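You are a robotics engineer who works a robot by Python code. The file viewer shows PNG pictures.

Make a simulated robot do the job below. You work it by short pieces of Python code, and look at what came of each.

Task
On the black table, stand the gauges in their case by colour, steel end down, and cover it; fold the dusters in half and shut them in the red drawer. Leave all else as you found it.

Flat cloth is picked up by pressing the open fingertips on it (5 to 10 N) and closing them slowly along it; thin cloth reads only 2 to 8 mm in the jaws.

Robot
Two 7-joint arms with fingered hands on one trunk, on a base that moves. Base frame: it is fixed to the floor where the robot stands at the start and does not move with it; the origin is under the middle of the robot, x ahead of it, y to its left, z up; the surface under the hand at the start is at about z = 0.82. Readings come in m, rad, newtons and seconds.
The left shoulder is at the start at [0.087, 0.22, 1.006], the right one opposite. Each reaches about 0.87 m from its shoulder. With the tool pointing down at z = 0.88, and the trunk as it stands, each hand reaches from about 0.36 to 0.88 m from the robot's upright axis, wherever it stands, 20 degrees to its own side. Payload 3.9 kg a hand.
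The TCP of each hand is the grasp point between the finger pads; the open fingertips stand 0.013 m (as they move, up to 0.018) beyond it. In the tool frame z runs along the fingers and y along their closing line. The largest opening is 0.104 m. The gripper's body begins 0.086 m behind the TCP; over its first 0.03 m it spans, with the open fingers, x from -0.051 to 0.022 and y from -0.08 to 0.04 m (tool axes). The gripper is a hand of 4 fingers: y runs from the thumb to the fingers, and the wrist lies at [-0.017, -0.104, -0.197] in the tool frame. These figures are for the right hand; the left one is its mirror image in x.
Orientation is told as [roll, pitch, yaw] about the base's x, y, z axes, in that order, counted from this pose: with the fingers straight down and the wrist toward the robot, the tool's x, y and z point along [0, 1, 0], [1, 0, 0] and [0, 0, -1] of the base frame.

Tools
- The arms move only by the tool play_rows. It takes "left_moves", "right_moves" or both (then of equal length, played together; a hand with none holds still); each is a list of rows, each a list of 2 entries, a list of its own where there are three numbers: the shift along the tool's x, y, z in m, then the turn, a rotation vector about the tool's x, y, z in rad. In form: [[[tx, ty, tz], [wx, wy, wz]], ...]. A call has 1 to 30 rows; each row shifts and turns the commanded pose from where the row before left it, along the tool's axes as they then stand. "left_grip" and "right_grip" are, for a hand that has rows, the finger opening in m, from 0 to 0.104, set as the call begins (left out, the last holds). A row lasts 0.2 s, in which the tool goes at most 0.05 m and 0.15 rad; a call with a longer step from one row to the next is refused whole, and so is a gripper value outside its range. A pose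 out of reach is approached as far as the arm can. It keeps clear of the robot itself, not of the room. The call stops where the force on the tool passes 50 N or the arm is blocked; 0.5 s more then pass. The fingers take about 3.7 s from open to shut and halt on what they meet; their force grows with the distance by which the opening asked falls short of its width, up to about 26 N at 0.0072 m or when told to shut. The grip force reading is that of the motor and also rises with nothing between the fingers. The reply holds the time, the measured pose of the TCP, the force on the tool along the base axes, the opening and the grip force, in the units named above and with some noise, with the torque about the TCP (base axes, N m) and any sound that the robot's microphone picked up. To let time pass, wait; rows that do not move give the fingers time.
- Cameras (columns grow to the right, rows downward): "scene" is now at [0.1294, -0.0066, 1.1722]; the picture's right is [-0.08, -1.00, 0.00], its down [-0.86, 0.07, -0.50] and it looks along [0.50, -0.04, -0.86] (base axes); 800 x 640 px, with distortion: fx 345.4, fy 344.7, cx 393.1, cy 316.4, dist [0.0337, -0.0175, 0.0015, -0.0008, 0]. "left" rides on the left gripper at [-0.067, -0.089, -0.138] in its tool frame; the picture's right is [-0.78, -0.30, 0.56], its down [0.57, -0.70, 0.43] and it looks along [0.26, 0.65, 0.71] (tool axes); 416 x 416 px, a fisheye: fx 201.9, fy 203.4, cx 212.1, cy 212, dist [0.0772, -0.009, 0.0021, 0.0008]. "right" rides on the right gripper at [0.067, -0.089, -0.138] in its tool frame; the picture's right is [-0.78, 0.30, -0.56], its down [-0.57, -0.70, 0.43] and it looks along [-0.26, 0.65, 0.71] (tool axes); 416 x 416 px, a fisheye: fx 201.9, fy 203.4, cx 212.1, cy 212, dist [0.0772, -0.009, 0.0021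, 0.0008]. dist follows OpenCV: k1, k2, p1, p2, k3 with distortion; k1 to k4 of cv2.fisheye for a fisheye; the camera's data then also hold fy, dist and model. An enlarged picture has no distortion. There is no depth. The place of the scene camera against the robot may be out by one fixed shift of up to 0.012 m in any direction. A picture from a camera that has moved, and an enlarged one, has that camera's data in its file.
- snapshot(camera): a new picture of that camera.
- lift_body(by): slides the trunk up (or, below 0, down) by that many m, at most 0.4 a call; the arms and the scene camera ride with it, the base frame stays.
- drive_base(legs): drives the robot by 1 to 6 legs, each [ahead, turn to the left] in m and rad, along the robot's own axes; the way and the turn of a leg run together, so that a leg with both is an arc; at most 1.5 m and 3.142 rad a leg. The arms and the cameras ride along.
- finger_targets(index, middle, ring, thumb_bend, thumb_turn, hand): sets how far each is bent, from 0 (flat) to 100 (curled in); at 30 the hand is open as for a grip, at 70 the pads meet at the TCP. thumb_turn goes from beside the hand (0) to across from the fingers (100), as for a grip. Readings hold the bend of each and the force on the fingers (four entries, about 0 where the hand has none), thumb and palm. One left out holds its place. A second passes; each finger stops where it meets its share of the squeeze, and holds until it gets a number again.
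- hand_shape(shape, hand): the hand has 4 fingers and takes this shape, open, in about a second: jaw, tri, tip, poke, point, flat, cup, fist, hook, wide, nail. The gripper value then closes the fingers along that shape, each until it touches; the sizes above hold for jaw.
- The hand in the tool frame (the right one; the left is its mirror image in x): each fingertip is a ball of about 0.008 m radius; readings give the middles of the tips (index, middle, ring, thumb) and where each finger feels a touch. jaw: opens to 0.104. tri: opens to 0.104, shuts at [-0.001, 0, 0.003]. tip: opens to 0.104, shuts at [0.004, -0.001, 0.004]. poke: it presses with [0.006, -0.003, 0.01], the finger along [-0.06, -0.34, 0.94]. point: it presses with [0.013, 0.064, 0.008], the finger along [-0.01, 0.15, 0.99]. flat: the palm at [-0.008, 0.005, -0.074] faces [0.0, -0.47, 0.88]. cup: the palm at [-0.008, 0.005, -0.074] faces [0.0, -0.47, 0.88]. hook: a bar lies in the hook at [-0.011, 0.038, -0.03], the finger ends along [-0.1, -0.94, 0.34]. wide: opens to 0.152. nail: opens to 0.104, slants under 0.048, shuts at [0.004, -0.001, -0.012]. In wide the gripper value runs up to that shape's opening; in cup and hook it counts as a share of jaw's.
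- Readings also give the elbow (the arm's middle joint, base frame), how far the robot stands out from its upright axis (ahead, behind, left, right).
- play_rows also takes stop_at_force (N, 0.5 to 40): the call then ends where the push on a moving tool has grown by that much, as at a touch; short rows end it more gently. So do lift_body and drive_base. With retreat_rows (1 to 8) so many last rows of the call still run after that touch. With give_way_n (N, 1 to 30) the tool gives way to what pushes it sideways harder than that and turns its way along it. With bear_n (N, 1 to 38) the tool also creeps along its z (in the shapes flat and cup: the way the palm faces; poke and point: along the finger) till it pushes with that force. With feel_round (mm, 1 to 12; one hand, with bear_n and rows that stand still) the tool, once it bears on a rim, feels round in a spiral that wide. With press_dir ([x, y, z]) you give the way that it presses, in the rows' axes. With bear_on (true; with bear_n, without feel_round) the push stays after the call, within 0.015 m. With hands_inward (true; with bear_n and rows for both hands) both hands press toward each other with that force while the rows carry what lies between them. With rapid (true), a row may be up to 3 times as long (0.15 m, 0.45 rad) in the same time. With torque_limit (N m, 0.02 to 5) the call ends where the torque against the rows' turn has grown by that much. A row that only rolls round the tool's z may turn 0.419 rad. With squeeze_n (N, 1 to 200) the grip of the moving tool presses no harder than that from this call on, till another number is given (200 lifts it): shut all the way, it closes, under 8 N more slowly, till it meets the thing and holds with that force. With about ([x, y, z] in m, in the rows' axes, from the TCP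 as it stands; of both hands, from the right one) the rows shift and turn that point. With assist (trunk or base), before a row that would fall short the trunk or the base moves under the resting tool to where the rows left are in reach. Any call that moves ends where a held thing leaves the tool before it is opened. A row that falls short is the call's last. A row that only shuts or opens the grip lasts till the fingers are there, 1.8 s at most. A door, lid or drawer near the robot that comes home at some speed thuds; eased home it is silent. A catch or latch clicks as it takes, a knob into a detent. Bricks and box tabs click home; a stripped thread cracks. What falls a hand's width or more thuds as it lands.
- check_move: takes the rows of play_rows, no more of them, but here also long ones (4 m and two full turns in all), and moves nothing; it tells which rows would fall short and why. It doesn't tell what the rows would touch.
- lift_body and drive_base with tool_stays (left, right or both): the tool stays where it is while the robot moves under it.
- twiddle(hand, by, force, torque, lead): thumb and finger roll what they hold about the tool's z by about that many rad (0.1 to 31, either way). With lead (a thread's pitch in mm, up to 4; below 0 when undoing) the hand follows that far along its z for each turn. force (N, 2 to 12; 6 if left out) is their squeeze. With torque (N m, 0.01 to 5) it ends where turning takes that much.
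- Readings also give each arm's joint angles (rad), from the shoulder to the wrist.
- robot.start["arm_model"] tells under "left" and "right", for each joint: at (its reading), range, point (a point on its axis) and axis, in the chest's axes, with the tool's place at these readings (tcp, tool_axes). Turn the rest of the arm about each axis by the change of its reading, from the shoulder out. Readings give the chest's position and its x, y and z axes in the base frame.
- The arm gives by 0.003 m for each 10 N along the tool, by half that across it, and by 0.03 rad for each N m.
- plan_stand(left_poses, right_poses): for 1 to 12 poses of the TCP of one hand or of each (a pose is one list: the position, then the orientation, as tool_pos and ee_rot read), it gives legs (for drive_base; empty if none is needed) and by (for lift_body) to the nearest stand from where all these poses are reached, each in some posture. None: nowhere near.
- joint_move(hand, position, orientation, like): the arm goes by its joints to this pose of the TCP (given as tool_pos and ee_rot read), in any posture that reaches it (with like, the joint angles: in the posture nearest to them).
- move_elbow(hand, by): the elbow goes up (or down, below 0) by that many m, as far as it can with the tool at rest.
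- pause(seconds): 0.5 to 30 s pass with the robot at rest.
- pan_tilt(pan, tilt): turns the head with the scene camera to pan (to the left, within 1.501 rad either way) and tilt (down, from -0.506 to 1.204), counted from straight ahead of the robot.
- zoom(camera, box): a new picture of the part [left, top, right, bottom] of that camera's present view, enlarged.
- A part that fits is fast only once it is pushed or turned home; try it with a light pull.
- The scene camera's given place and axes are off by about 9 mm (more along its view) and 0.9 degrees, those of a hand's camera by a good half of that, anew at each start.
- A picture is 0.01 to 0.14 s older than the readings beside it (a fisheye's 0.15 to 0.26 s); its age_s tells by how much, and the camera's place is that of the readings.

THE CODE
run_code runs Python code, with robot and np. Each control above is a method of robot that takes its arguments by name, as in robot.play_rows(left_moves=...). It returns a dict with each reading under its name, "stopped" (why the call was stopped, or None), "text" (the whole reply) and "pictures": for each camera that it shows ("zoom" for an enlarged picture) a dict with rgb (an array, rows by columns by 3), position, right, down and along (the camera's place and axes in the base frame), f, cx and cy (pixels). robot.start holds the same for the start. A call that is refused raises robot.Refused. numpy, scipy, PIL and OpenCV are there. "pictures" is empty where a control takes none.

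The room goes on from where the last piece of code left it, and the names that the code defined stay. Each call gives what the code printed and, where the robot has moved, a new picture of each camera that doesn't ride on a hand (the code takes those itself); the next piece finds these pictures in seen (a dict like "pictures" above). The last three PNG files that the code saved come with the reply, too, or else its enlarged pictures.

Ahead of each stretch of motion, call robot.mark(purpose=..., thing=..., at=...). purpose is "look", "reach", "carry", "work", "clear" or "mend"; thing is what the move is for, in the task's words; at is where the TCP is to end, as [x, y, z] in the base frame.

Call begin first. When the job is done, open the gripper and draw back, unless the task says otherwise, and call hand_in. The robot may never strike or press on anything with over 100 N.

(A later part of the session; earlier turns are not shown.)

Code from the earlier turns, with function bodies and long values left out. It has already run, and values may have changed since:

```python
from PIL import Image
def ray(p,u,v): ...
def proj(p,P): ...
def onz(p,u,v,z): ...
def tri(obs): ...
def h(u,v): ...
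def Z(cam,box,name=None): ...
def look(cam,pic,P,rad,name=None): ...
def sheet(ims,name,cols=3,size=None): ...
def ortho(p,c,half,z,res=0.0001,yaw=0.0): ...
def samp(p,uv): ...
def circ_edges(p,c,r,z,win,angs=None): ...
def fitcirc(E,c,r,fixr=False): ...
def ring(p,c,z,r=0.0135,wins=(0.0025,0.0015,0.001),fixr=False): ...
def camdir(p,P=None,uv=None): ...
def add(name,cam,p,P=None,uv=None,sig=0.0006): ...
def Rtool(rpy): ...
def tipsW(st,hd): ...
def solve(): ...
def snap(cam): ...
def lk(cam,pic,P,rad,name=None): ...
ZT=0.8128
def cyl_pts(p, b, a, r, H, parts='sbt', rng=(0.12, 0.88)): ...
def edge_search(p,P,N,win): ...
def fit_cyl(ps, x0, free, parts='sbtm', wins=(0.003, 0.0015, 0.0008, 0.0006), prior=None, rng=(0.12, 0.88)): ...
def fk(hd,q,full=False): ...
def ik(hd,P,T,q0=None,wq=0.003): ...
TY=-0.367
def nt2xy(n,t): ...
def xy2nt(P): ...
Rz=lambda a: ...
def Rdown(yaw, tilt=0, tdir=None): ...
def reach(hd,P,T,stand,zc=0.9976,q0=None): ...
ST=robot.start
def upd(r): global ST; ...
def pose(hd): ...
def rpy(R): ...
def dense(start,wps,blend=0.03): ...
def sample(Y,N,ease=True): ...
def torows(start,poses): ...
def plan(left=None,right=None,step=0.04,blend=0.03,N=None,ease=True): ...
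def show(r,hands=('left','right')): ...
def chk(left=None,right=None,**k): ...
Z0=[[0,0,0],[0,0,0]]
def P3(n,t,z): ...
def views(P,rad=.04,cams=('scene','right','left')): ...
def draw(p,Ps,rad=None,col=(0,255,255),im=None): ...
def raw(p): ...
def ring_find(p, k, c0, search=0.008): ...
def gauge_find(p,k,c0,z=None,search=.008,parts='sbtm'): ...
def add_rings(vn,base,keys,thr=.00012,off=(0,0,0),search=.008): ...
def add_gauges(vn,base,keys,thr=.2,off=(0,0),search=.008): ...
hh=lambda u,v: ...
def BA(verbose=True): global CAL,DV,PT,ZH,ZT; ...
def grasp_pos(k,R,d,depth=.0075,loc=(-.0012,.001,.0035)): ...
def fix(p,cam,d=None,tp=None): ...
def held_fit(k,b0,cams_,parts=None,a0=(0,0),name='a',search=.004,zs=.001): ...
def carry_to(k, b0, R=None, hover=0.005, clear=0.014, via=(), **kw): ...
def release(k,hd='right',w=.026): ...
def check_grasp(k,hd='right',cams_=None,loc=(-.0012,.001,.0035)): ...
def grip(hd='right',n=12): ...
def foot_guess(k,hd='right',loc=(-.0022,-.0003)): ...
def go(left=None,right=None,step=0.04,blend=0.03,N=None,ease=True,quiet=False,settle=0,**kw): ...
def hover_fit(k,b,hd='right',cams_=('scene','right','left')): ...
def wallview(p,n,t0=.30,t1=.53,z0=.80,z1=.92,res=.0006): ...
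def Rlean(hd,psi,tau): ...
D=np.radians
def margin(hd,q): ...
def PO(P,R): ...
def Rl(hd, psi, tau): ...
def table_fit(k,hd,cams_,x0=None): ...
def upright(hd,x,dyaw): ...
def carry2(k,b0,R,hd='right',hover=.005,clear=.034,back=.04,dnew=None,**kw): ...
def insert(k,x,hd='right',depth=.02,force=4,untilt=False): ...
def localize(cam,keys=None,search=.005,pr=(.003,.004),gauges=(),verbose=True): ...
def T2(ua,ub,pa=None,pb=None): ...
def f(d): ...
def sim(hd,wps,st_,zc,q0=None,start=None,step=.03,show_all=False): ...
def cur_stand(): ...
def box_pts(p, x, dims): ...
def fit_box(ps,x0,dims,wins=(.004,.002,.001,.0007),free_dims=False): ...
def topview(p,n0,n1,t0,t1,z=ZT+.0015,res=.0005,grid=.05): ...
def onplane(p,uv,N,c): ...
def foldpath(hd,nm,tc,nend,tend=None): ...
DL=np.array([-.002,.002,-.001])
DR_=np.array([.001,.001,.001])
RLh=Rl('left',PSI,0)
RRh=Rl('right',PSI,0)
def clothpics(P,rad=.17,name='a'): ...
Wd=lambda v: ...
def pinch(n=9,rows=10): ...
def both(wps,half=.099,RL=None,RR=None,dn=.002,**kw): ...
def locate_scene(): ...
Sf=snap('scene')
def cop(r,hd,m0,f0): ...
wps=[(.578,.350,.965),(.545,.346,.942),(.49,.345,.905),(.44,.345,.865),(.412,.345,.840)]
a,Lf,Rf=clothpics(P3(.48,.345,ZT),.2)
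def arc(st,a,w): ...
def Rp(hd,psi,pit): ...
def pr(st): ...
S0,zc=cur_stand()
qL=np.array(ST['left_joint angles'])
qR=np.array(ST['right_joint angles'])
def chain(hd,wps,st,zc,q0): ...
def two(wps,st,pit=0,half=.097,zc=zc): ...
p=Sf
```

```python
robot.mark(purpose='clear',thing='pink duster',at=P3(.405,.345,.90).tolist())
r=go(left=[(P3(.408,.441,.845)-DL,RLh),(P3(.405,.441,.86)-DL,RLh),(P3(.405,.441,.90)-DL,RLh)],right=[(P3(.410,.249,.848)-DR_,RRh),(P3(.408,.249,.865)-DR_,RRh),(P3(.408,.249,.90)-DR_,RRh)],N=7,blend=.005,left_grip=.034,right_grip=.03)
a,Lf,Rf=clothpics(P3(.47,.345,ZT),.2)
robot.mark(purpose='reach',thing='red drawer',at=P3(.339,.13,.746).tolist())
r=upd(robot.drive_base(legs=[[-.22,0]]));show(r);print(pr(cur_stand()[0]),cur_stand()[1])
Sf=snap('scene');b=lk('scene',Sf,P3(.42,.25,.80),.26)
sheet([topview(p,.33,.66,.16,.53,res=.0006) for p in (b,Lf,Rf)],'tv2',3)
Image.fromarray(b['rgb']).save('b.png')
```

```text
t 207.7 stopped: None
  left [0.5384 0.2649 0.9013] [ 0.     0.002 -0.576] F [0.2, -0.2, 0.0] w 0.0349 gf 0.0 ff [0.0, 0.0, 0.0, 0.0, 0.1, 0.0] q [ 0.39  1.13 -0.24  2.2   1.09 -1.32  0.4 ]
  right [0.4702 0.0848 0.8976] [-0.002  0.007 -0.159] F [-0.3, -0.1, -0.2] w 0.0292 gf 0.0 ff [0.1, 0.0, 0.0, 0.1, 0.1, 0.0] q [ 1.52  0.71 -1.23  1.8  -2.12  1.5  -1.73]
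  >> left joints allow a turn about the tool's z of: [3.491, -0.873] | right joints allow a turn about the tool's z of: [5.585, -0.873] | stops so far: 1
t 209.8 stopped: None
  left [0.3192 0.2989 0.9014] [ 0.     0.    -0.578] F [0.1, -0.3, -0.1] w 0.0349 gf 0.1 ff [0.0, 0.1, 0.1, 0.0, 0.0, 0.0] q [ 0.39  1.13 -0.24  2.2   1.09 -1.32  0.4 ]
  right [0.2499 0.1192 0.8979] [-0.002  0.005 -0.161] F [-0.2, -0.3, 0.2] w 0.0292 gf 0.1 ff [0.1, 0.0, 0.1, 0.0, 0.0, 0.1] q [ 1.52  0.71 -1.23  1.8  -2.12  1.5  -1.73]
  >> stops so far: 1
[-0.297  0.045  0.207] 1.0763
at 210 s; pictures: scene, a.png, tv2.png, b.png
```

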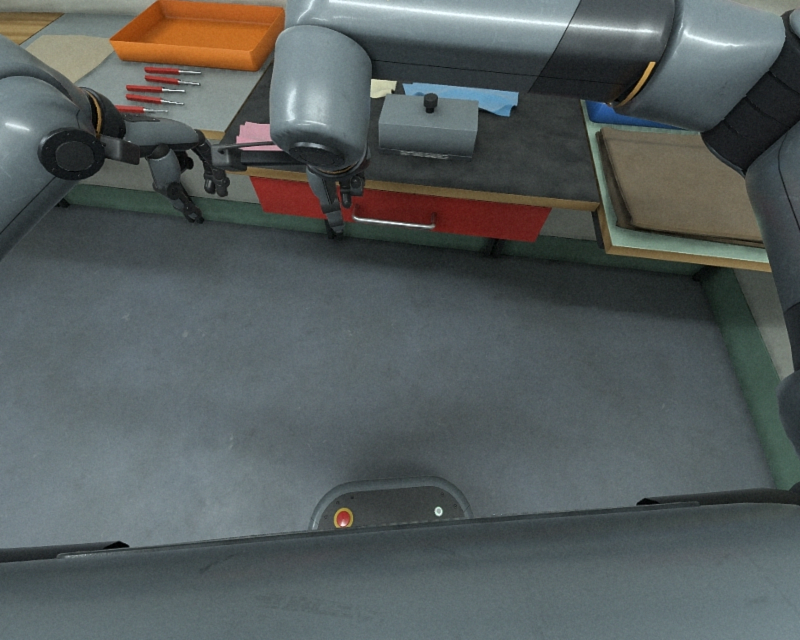

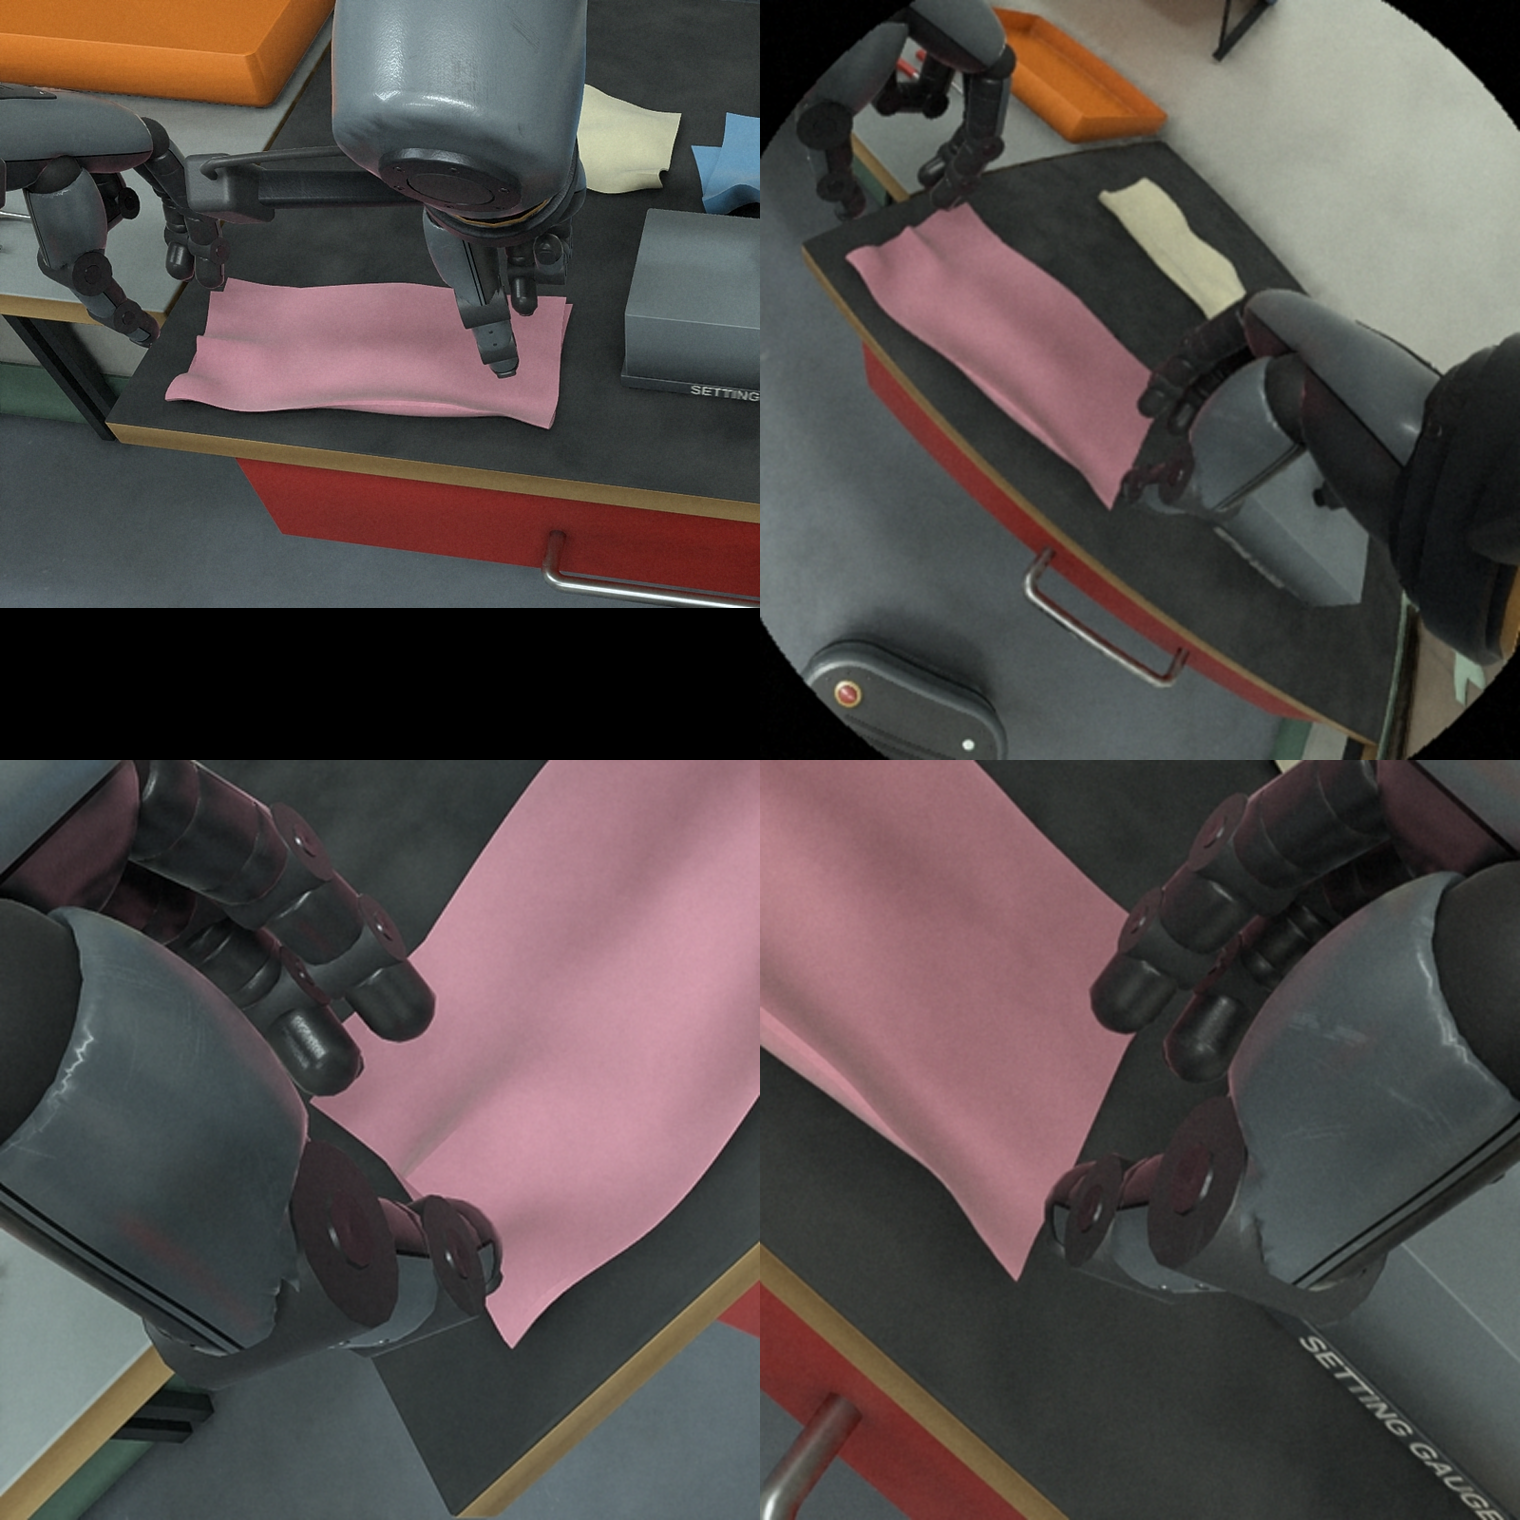

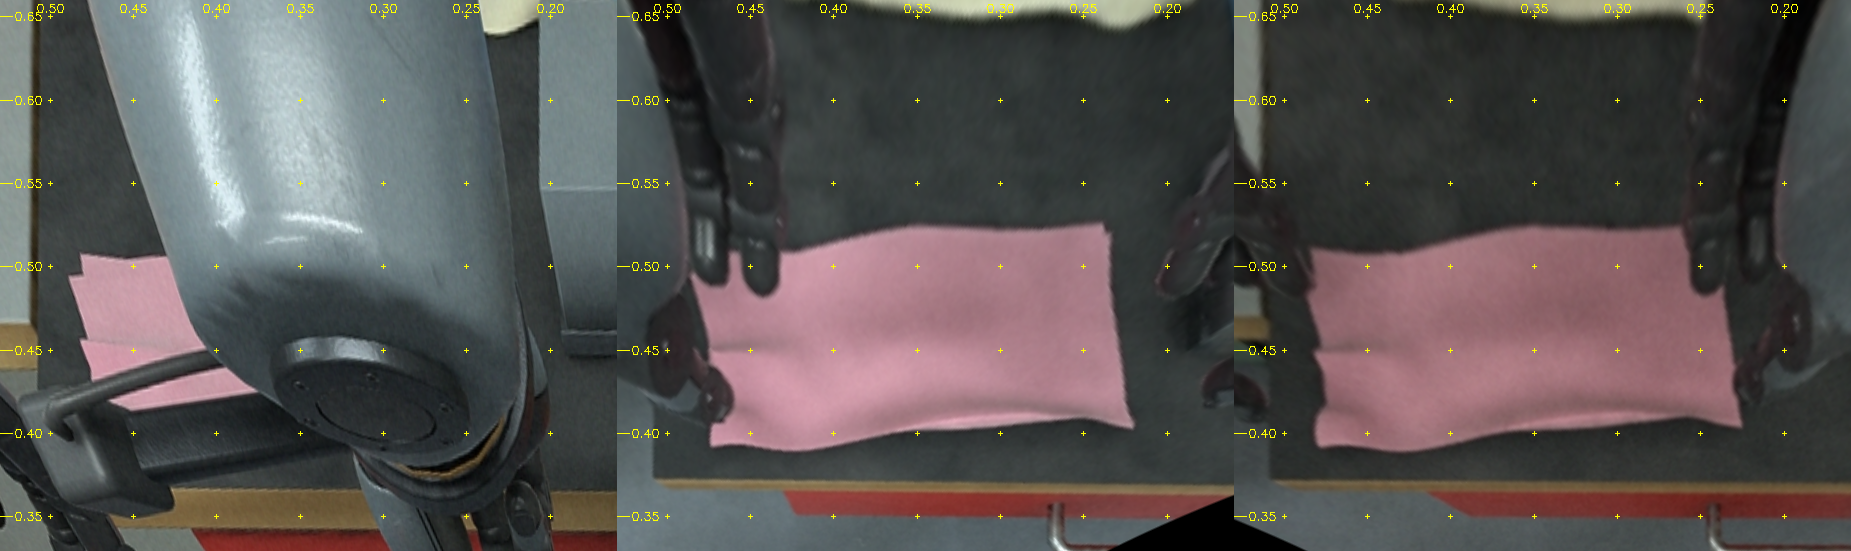

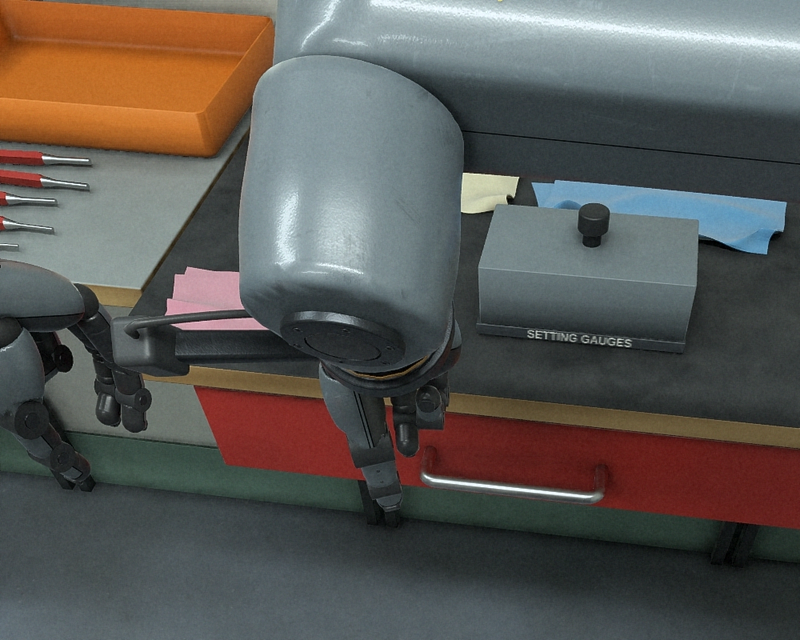

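```python
Rf0=Rf
H=P3(.339,.143,.746)
ps=[lk('scene',snap('scene'),H,.12),lk('left',snap('left'),H,.12),lk('right',snap('right'),H,.12)]
bar=[P3(.339,t,.746) for t in np.linspace(.075,.21,10)]+[P3(n,t,.746) for n in(.36,.377) for t in (.069,.216)]+[P3(.37,t,z) for t in(.05,.1,.15,.2) for z in(.795,.8195)]
sheet([draw(p,bar) for p in ps]+[draw(Rf0,bar)],'h',2,760)
RH=Rp('right',0,30)
Hg=P3(.339,.135,.746)+RH@np.array([0,-.002,.004])-DR_
Hpre=Hg-RH[:,2]*.06
chk(right=[(Hpre-RH[:,2]*.04,RH),(Hg,RH),(Hg+P3(-.27,0,0),RH)])
```

```text
16 rows: every row is in reach
right fingertips at the last pose, as now bent (base frame): [[0.135, 0.101, 0.748], [0.129, 0.082, 0.749], [0.071, 0.084, 0.784], [0.095, 0.107, 0.726]]
at 210 s; pictures: scene, h.png
```

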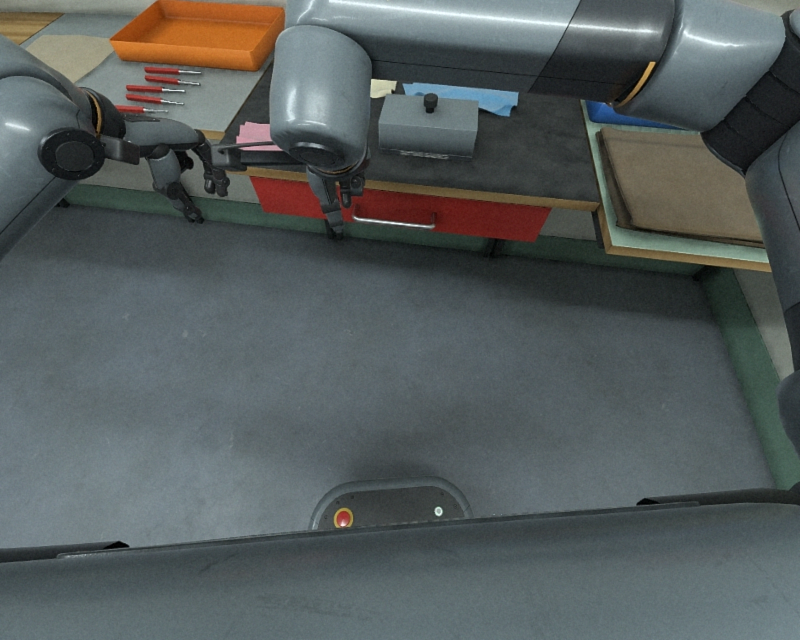

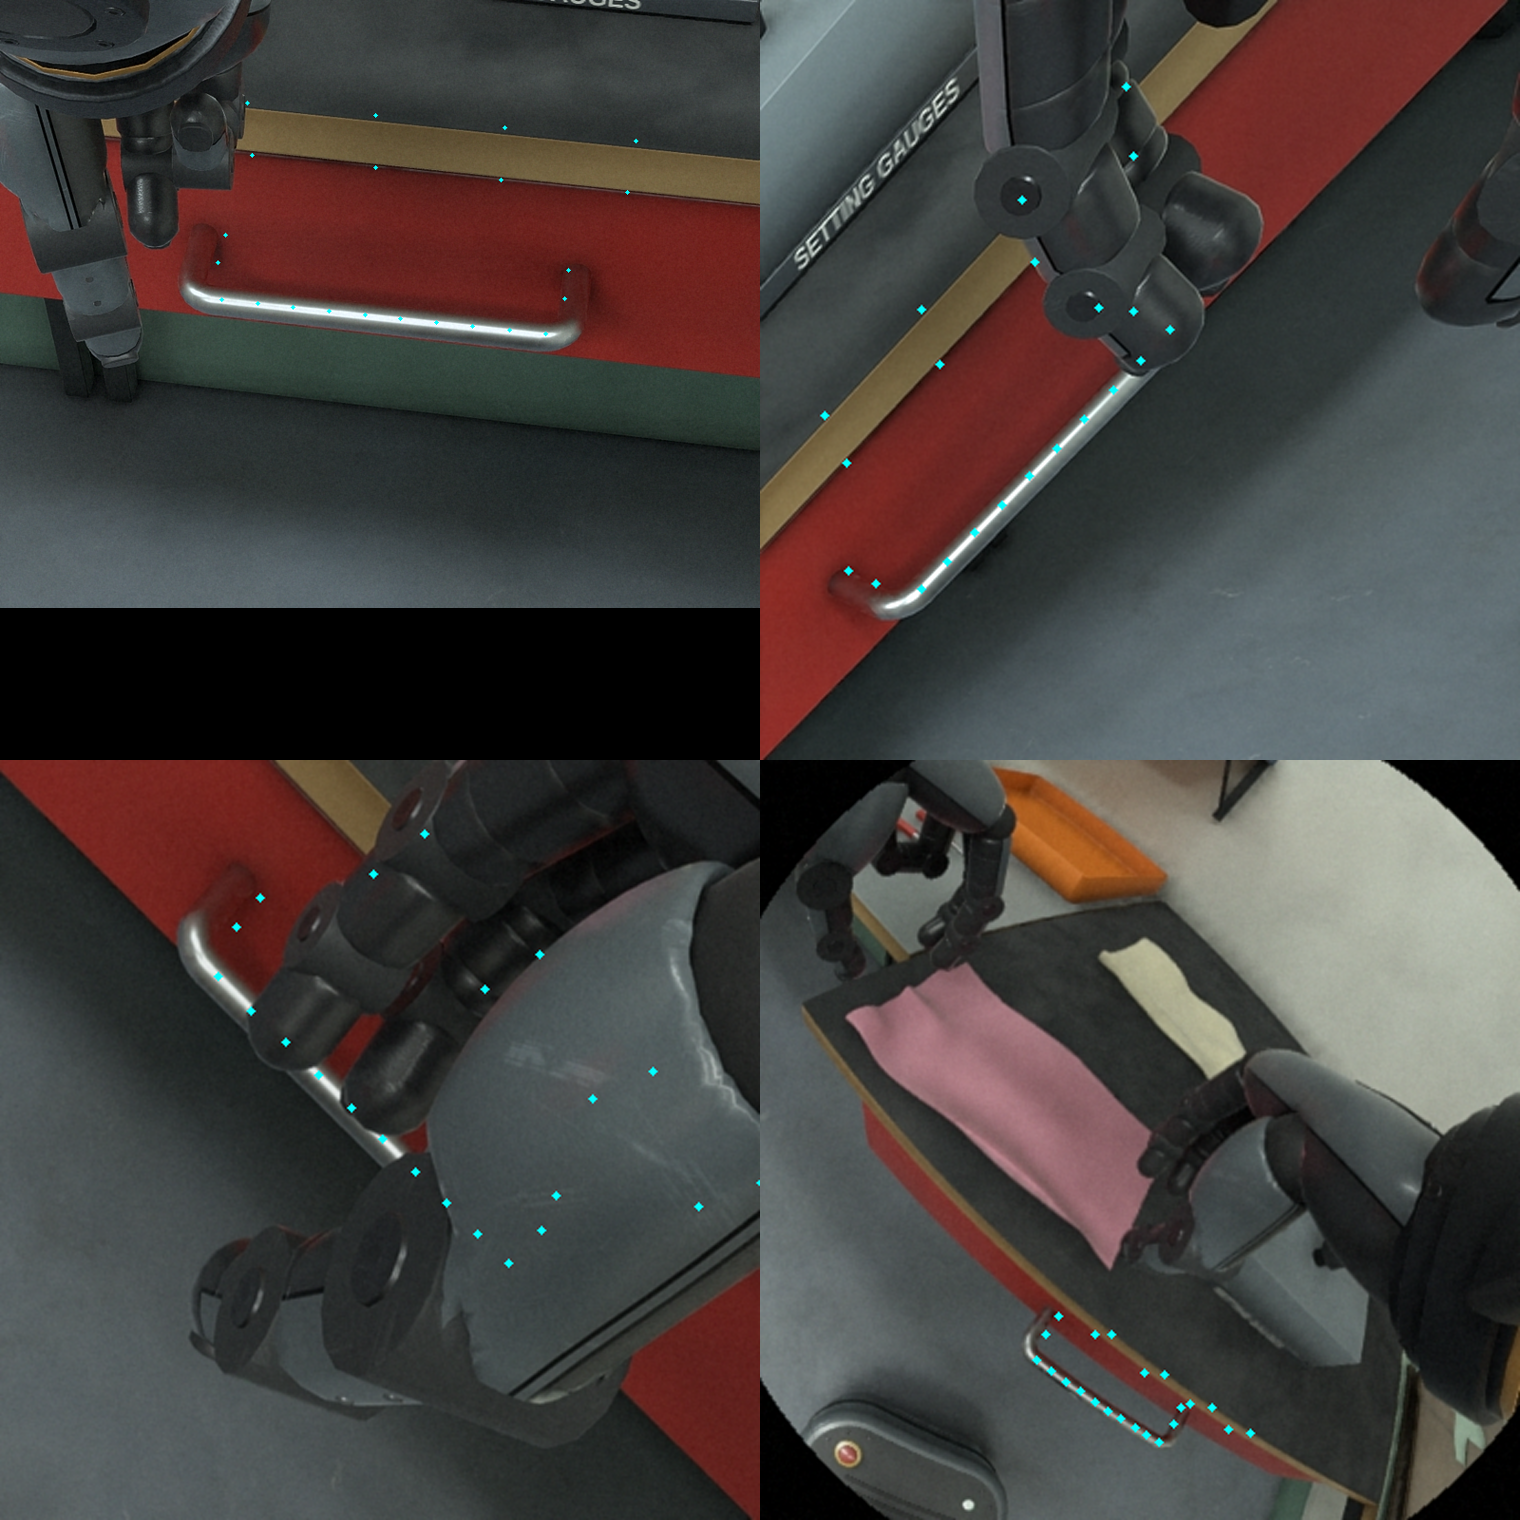

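```python
RH=Rp('right',0,35)
Hg=P3(.338,.14,.746)+RH@np.array([0,-.002,.004])-DR_
chk(right=[(Hg-RH[:,2]*.10,RH),(Hg,RH),(Hg+P3(-.27,0,0),RH)])
robot.mark(purpose='reach',thing='red drawer handle',at=Hg.tolist())
r=go(right=[(Hg-RH[:,2]*.09,RH),(Hg-RH[:,2]*.035,RH)],blend=.04,settle=2)
ps=[lk('scene',snap('scene'),H,.10),lk('left',snap('left'),H,.10),lk('right',snap('right'),H,.08)]
bar=[P3(.338,t,.746) for t in np.linspace(.075,.21,10)]+[P3(n,t,.746) for n in(.36,.377) for t in (.061,.224)]+[P3(.365,t,z) for t in(.05,.1,.15,.2) for z in(.797,.8195)]
tp=np.array(ST['right_fingertips'])[[0,1,3]]
sheet([draw(p,pose('right')[0]+DR_+tp@pose('right')[1].T,.008,(255,255,0),draw(p,bar)) for p in ps],'h',2,760)
```

```text
17 rows: every row is in reach
right fingertips at the last pose, as now bent (base frame): [[0.136, 0.106, 0.75], [0.13, 0.087, 0.75], [0.069, 0.09, 0.781], [0.097, 0.111, 0.724]]
t 212.2 stopped: None
  right [0.3478 0.0153 0.769 ] [ 0.    -0.613 -0.368] F [0.2, 0.2, 0.5] w 0.0292 gf 0.1 ff [0.0, 0.0, 0.1, 0.0, 0.0, 0.1] q [ 1.54  0.57 -1.8   1.71 -2.86  1.47 -1.04]
  >> right joints allow a turn about the tool's z of: [5.236, -0.698] | stops so far: 1
at 212 s; pictures: scene, h.png
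```

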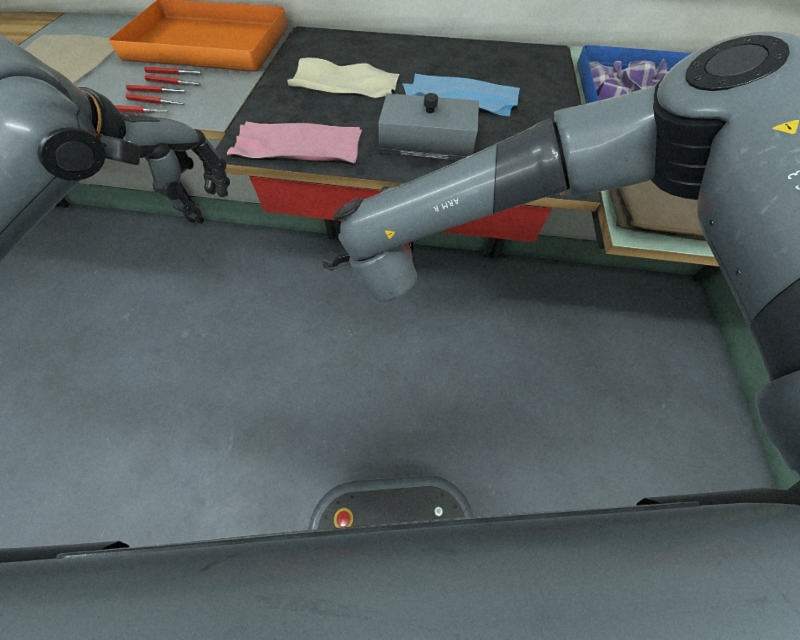

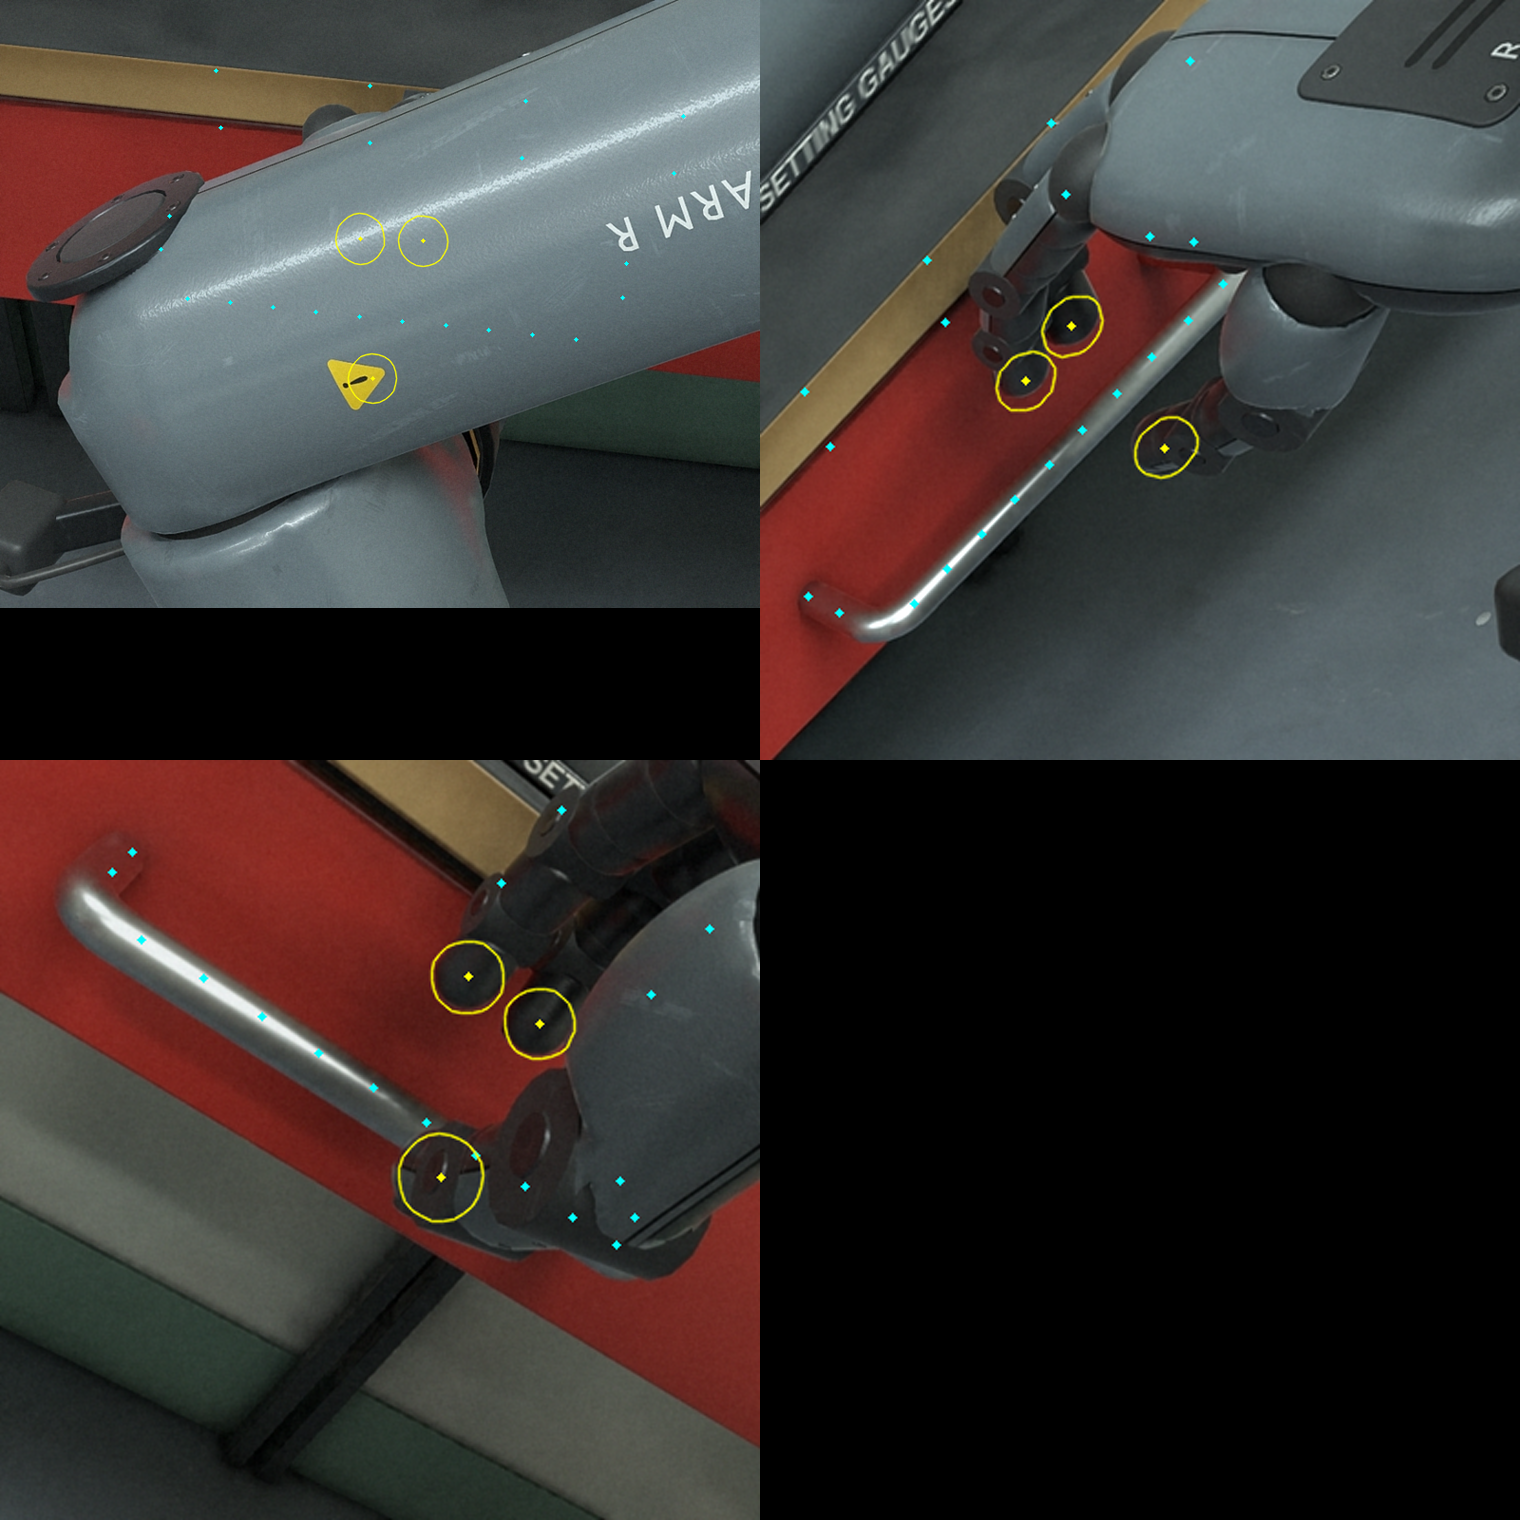

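```python
r=go(right=[(Hg,RH)],N=3,stop_at_force=8)
r=upd(robot.play_rows(right_moves=[Z0]*3,right_grip=0.,squeeze_n=26));show(r,['right']);print(r['right_fingertips'],r['right_moment'])
print([l for l in r['text'].split('\n') if 'touch' in l])
ps=[lk('left',snap('left'),H,.07),lk('right',snap('right'),H,.06)]
sheet(ps,'h',2,760)
```

```text
t 214.1 stopped: None
  right [0.3629 0.0096 0.7417] [ 0.    -0.616 -0.367] F [-4.1, 1.7, 2.8] w 0.0292 gf 0.0 ff [0.0, 4.3, 0.0, 0.1, 0.1, 0.1] q [ 1.52  0.51 -1.86  1.59 -2.88  1.41 -0.99]
  >> right joints allow a turn about the tool's z of: [5.236, -0.698] | stops so far: 1
t 216.5 stopped: None
  right [0.3658 0.0081 0.7365] [ 0.    -0.605 -0.366] F [-0.5, 0.8, -5.5] w 0.0018 gf 26.1 ff [10.2, 9.2, 0.0, 0.0, 23.7, 0.1] q [ 1.51  0.51 -1.86  1.58 -2.88  1.4  -1.  ]
  >> right joints allow a turn about the tool's z of: [5.236, -0.698] | stops so far: 1
[[0.0068, 0.0059, 0.0031], [-0.0104, 0.0035, 0.0033], [-0.0295, -0.0062, -0.0632], [-0.0013, -0.0074, 0.001]] [0.01, -0.03, -0.01]
['right_touch: [[0.0081, 0.0055, -0.0037], [-0.0108, 0.0038, -0.0027], -, [-0.0003, -0.0036, -0.0058]]']
at 217 s; pictures: scene, h.png
```

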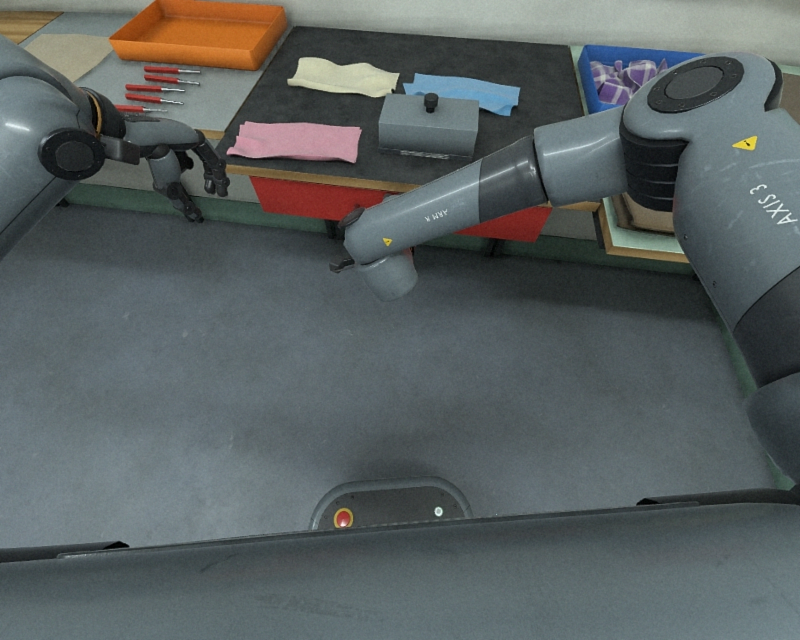

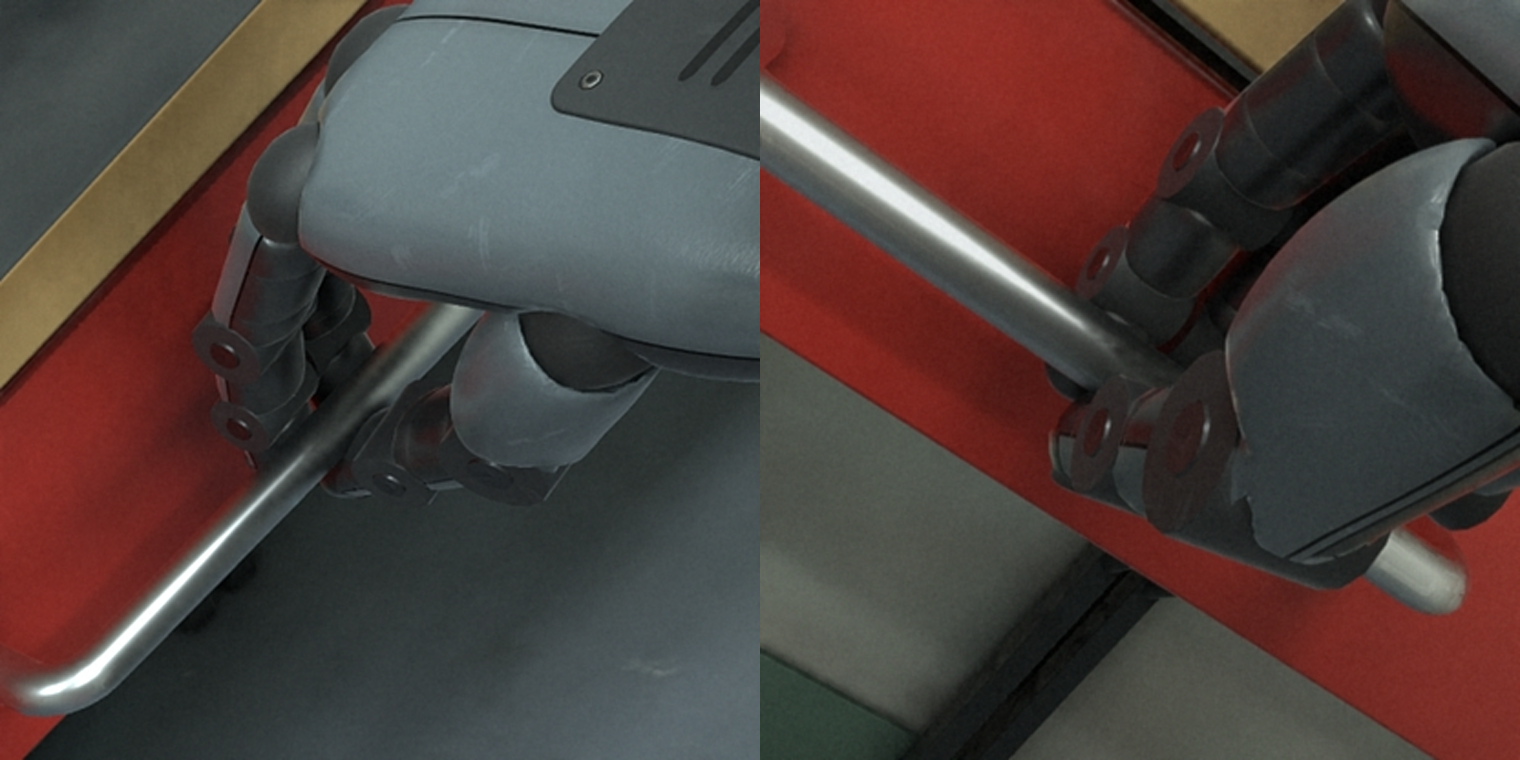

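```python
p0,R0_=pose('right')
robot.mark(purpose='work',thing='red drawer (pull open)',at=(p0+P3(-.26,0,0)).tolist())
d=R0_.T@P3(-1,0,0)
steps=[.004,.008,.012,.016]+[.02]*8
r=upd(robot.play_rows(right_moves=[[(d*s).round(6).tolist(),[0,0,0]] for s in steps],give_way_n=8));show(r,['right']);print(r['right_fingertips'],r['right_moment'])
print(np.r_[xy2nt(pose('right')[0]),pose('right')[0][2]].round(4),np.r_[xy2nt(p0),p0[2]].round(4))
Sf=snap('scene');Lf=snap('left');Rf=snap('right')
sheet([Lf,Rf],'h',2,760)
```

```text
t 219.4 stopped: None
  right [0.188  0.0773 0.7364] [ 0.007 -0.611 -0.373] F [15.6, -4.4, -5.3] w 0.0011 gf 25.5 ff [12.8, 12.2, 0.0, 0.0, 20.6, 0.0] q [ 1.5   0.33 -1.88  1.97 -2.83  1.93 -0.8 ]
  >> right joints allow a turn about the tool's z of: [4.887, -1.047] | stops so far: 1
[[0.0073, 0.0093, 0.0033], [-0.0108, 0.0061, 0.0042], [-0.0298, -0.0052, -0.0637], [-0.0002, -0.0038, 0.001]] [0.06, 0.09, 0.06]
[0.1477 0.1396 0.7364] [0.3385 0.1388 0.7365]
at 219 s; pictures: scene, h.png
```

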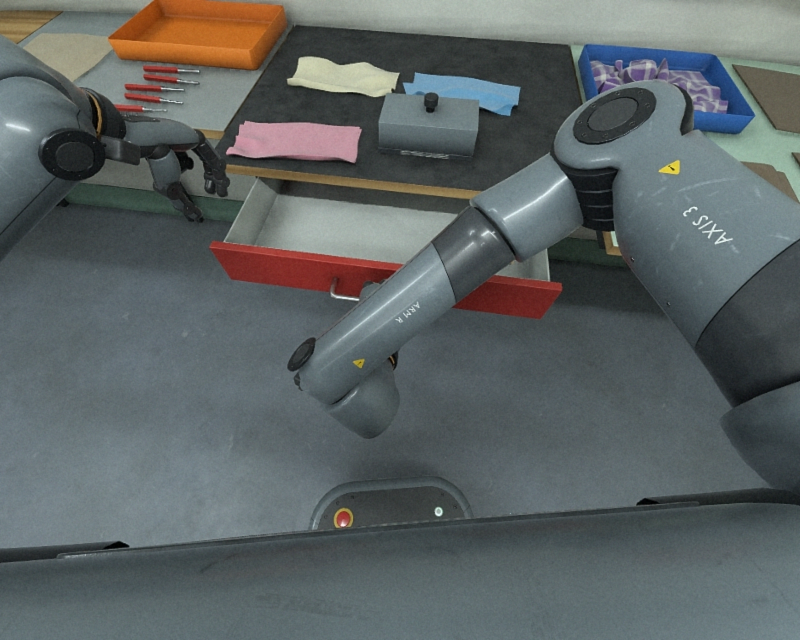

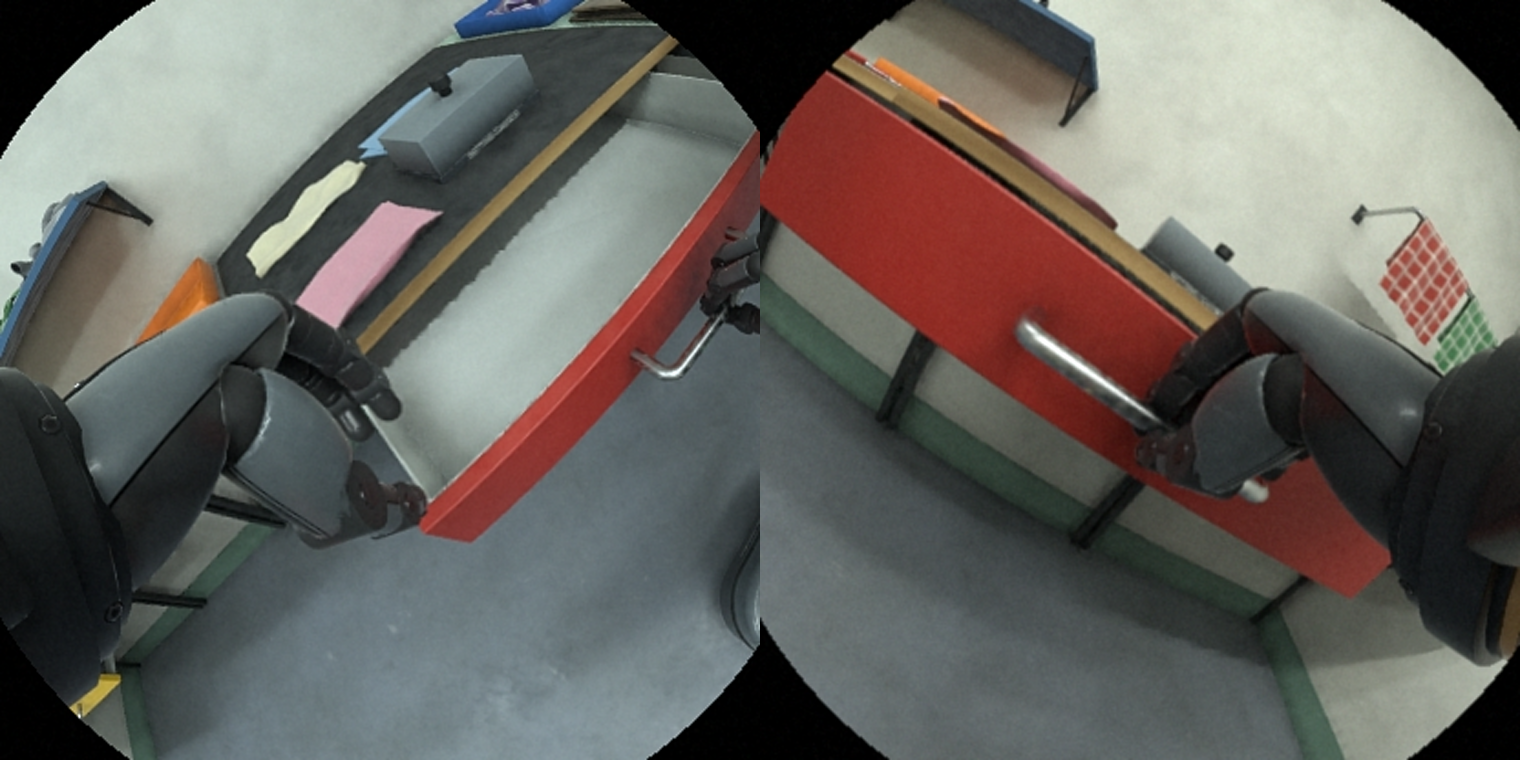

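```python
print(r['text'][-600:])
s1=lk('scene',Sf,P3(.29,.38,.75),.13);l1=lk('left',Lf,P3(.29,.38,.75),.13);s2=lk('scene',Sf,P3(.29,-.1,.75),.13);l2=lk('left',Lf,P3(.33,-.1,.75),.16)
for n_,p in zip(('s1','l1'),(s1,l1)): Image.fromarray(p['rgb']).save(n_+'.png')
sheet([s2,l2],'s2',2)
print([p['rgb'].shape for p in (s1,l1,s2,l2)])
```

```text
02, -0.0038, 0.001]]
right_touch: [[0.0077, 0.0091, -0.0034], [-0.0116, 0.0069, -0.0028], -, [0.0, -0.0002, -0.0052]]
right_joint angles: [1.499, 0.332, -1.878, 1.974, -2.826, 1.934, -0.805]
right_elbow: [0.081, -0.1171, 1.0608]
right joints allow a turn about the tool's z of: [4.887, -1.047]
trunk travel left (down, up): [-0.529, 0.411]
robot x, y, heading: [-0.2611, 0.147, -0.161]
stands out: [0.62, 0.24, 0.55, 0.29]
chest position: [-0.2567, 0.1475, 1.0767]
chest axes: [[0.9872, -0.1593, -0.0033], [0.1593, 0.9872, 0.0], [0.0033, -0.0005, 1.0]]
head pan, tilt: [-0.079, 1.042]
stops so far: 1
[(640, 800, 3), (416, 416, 3), (640, 800, 3), (416, 416, 3)]
at 219 s; pictures: s1.png, l1.png, s2.png
```

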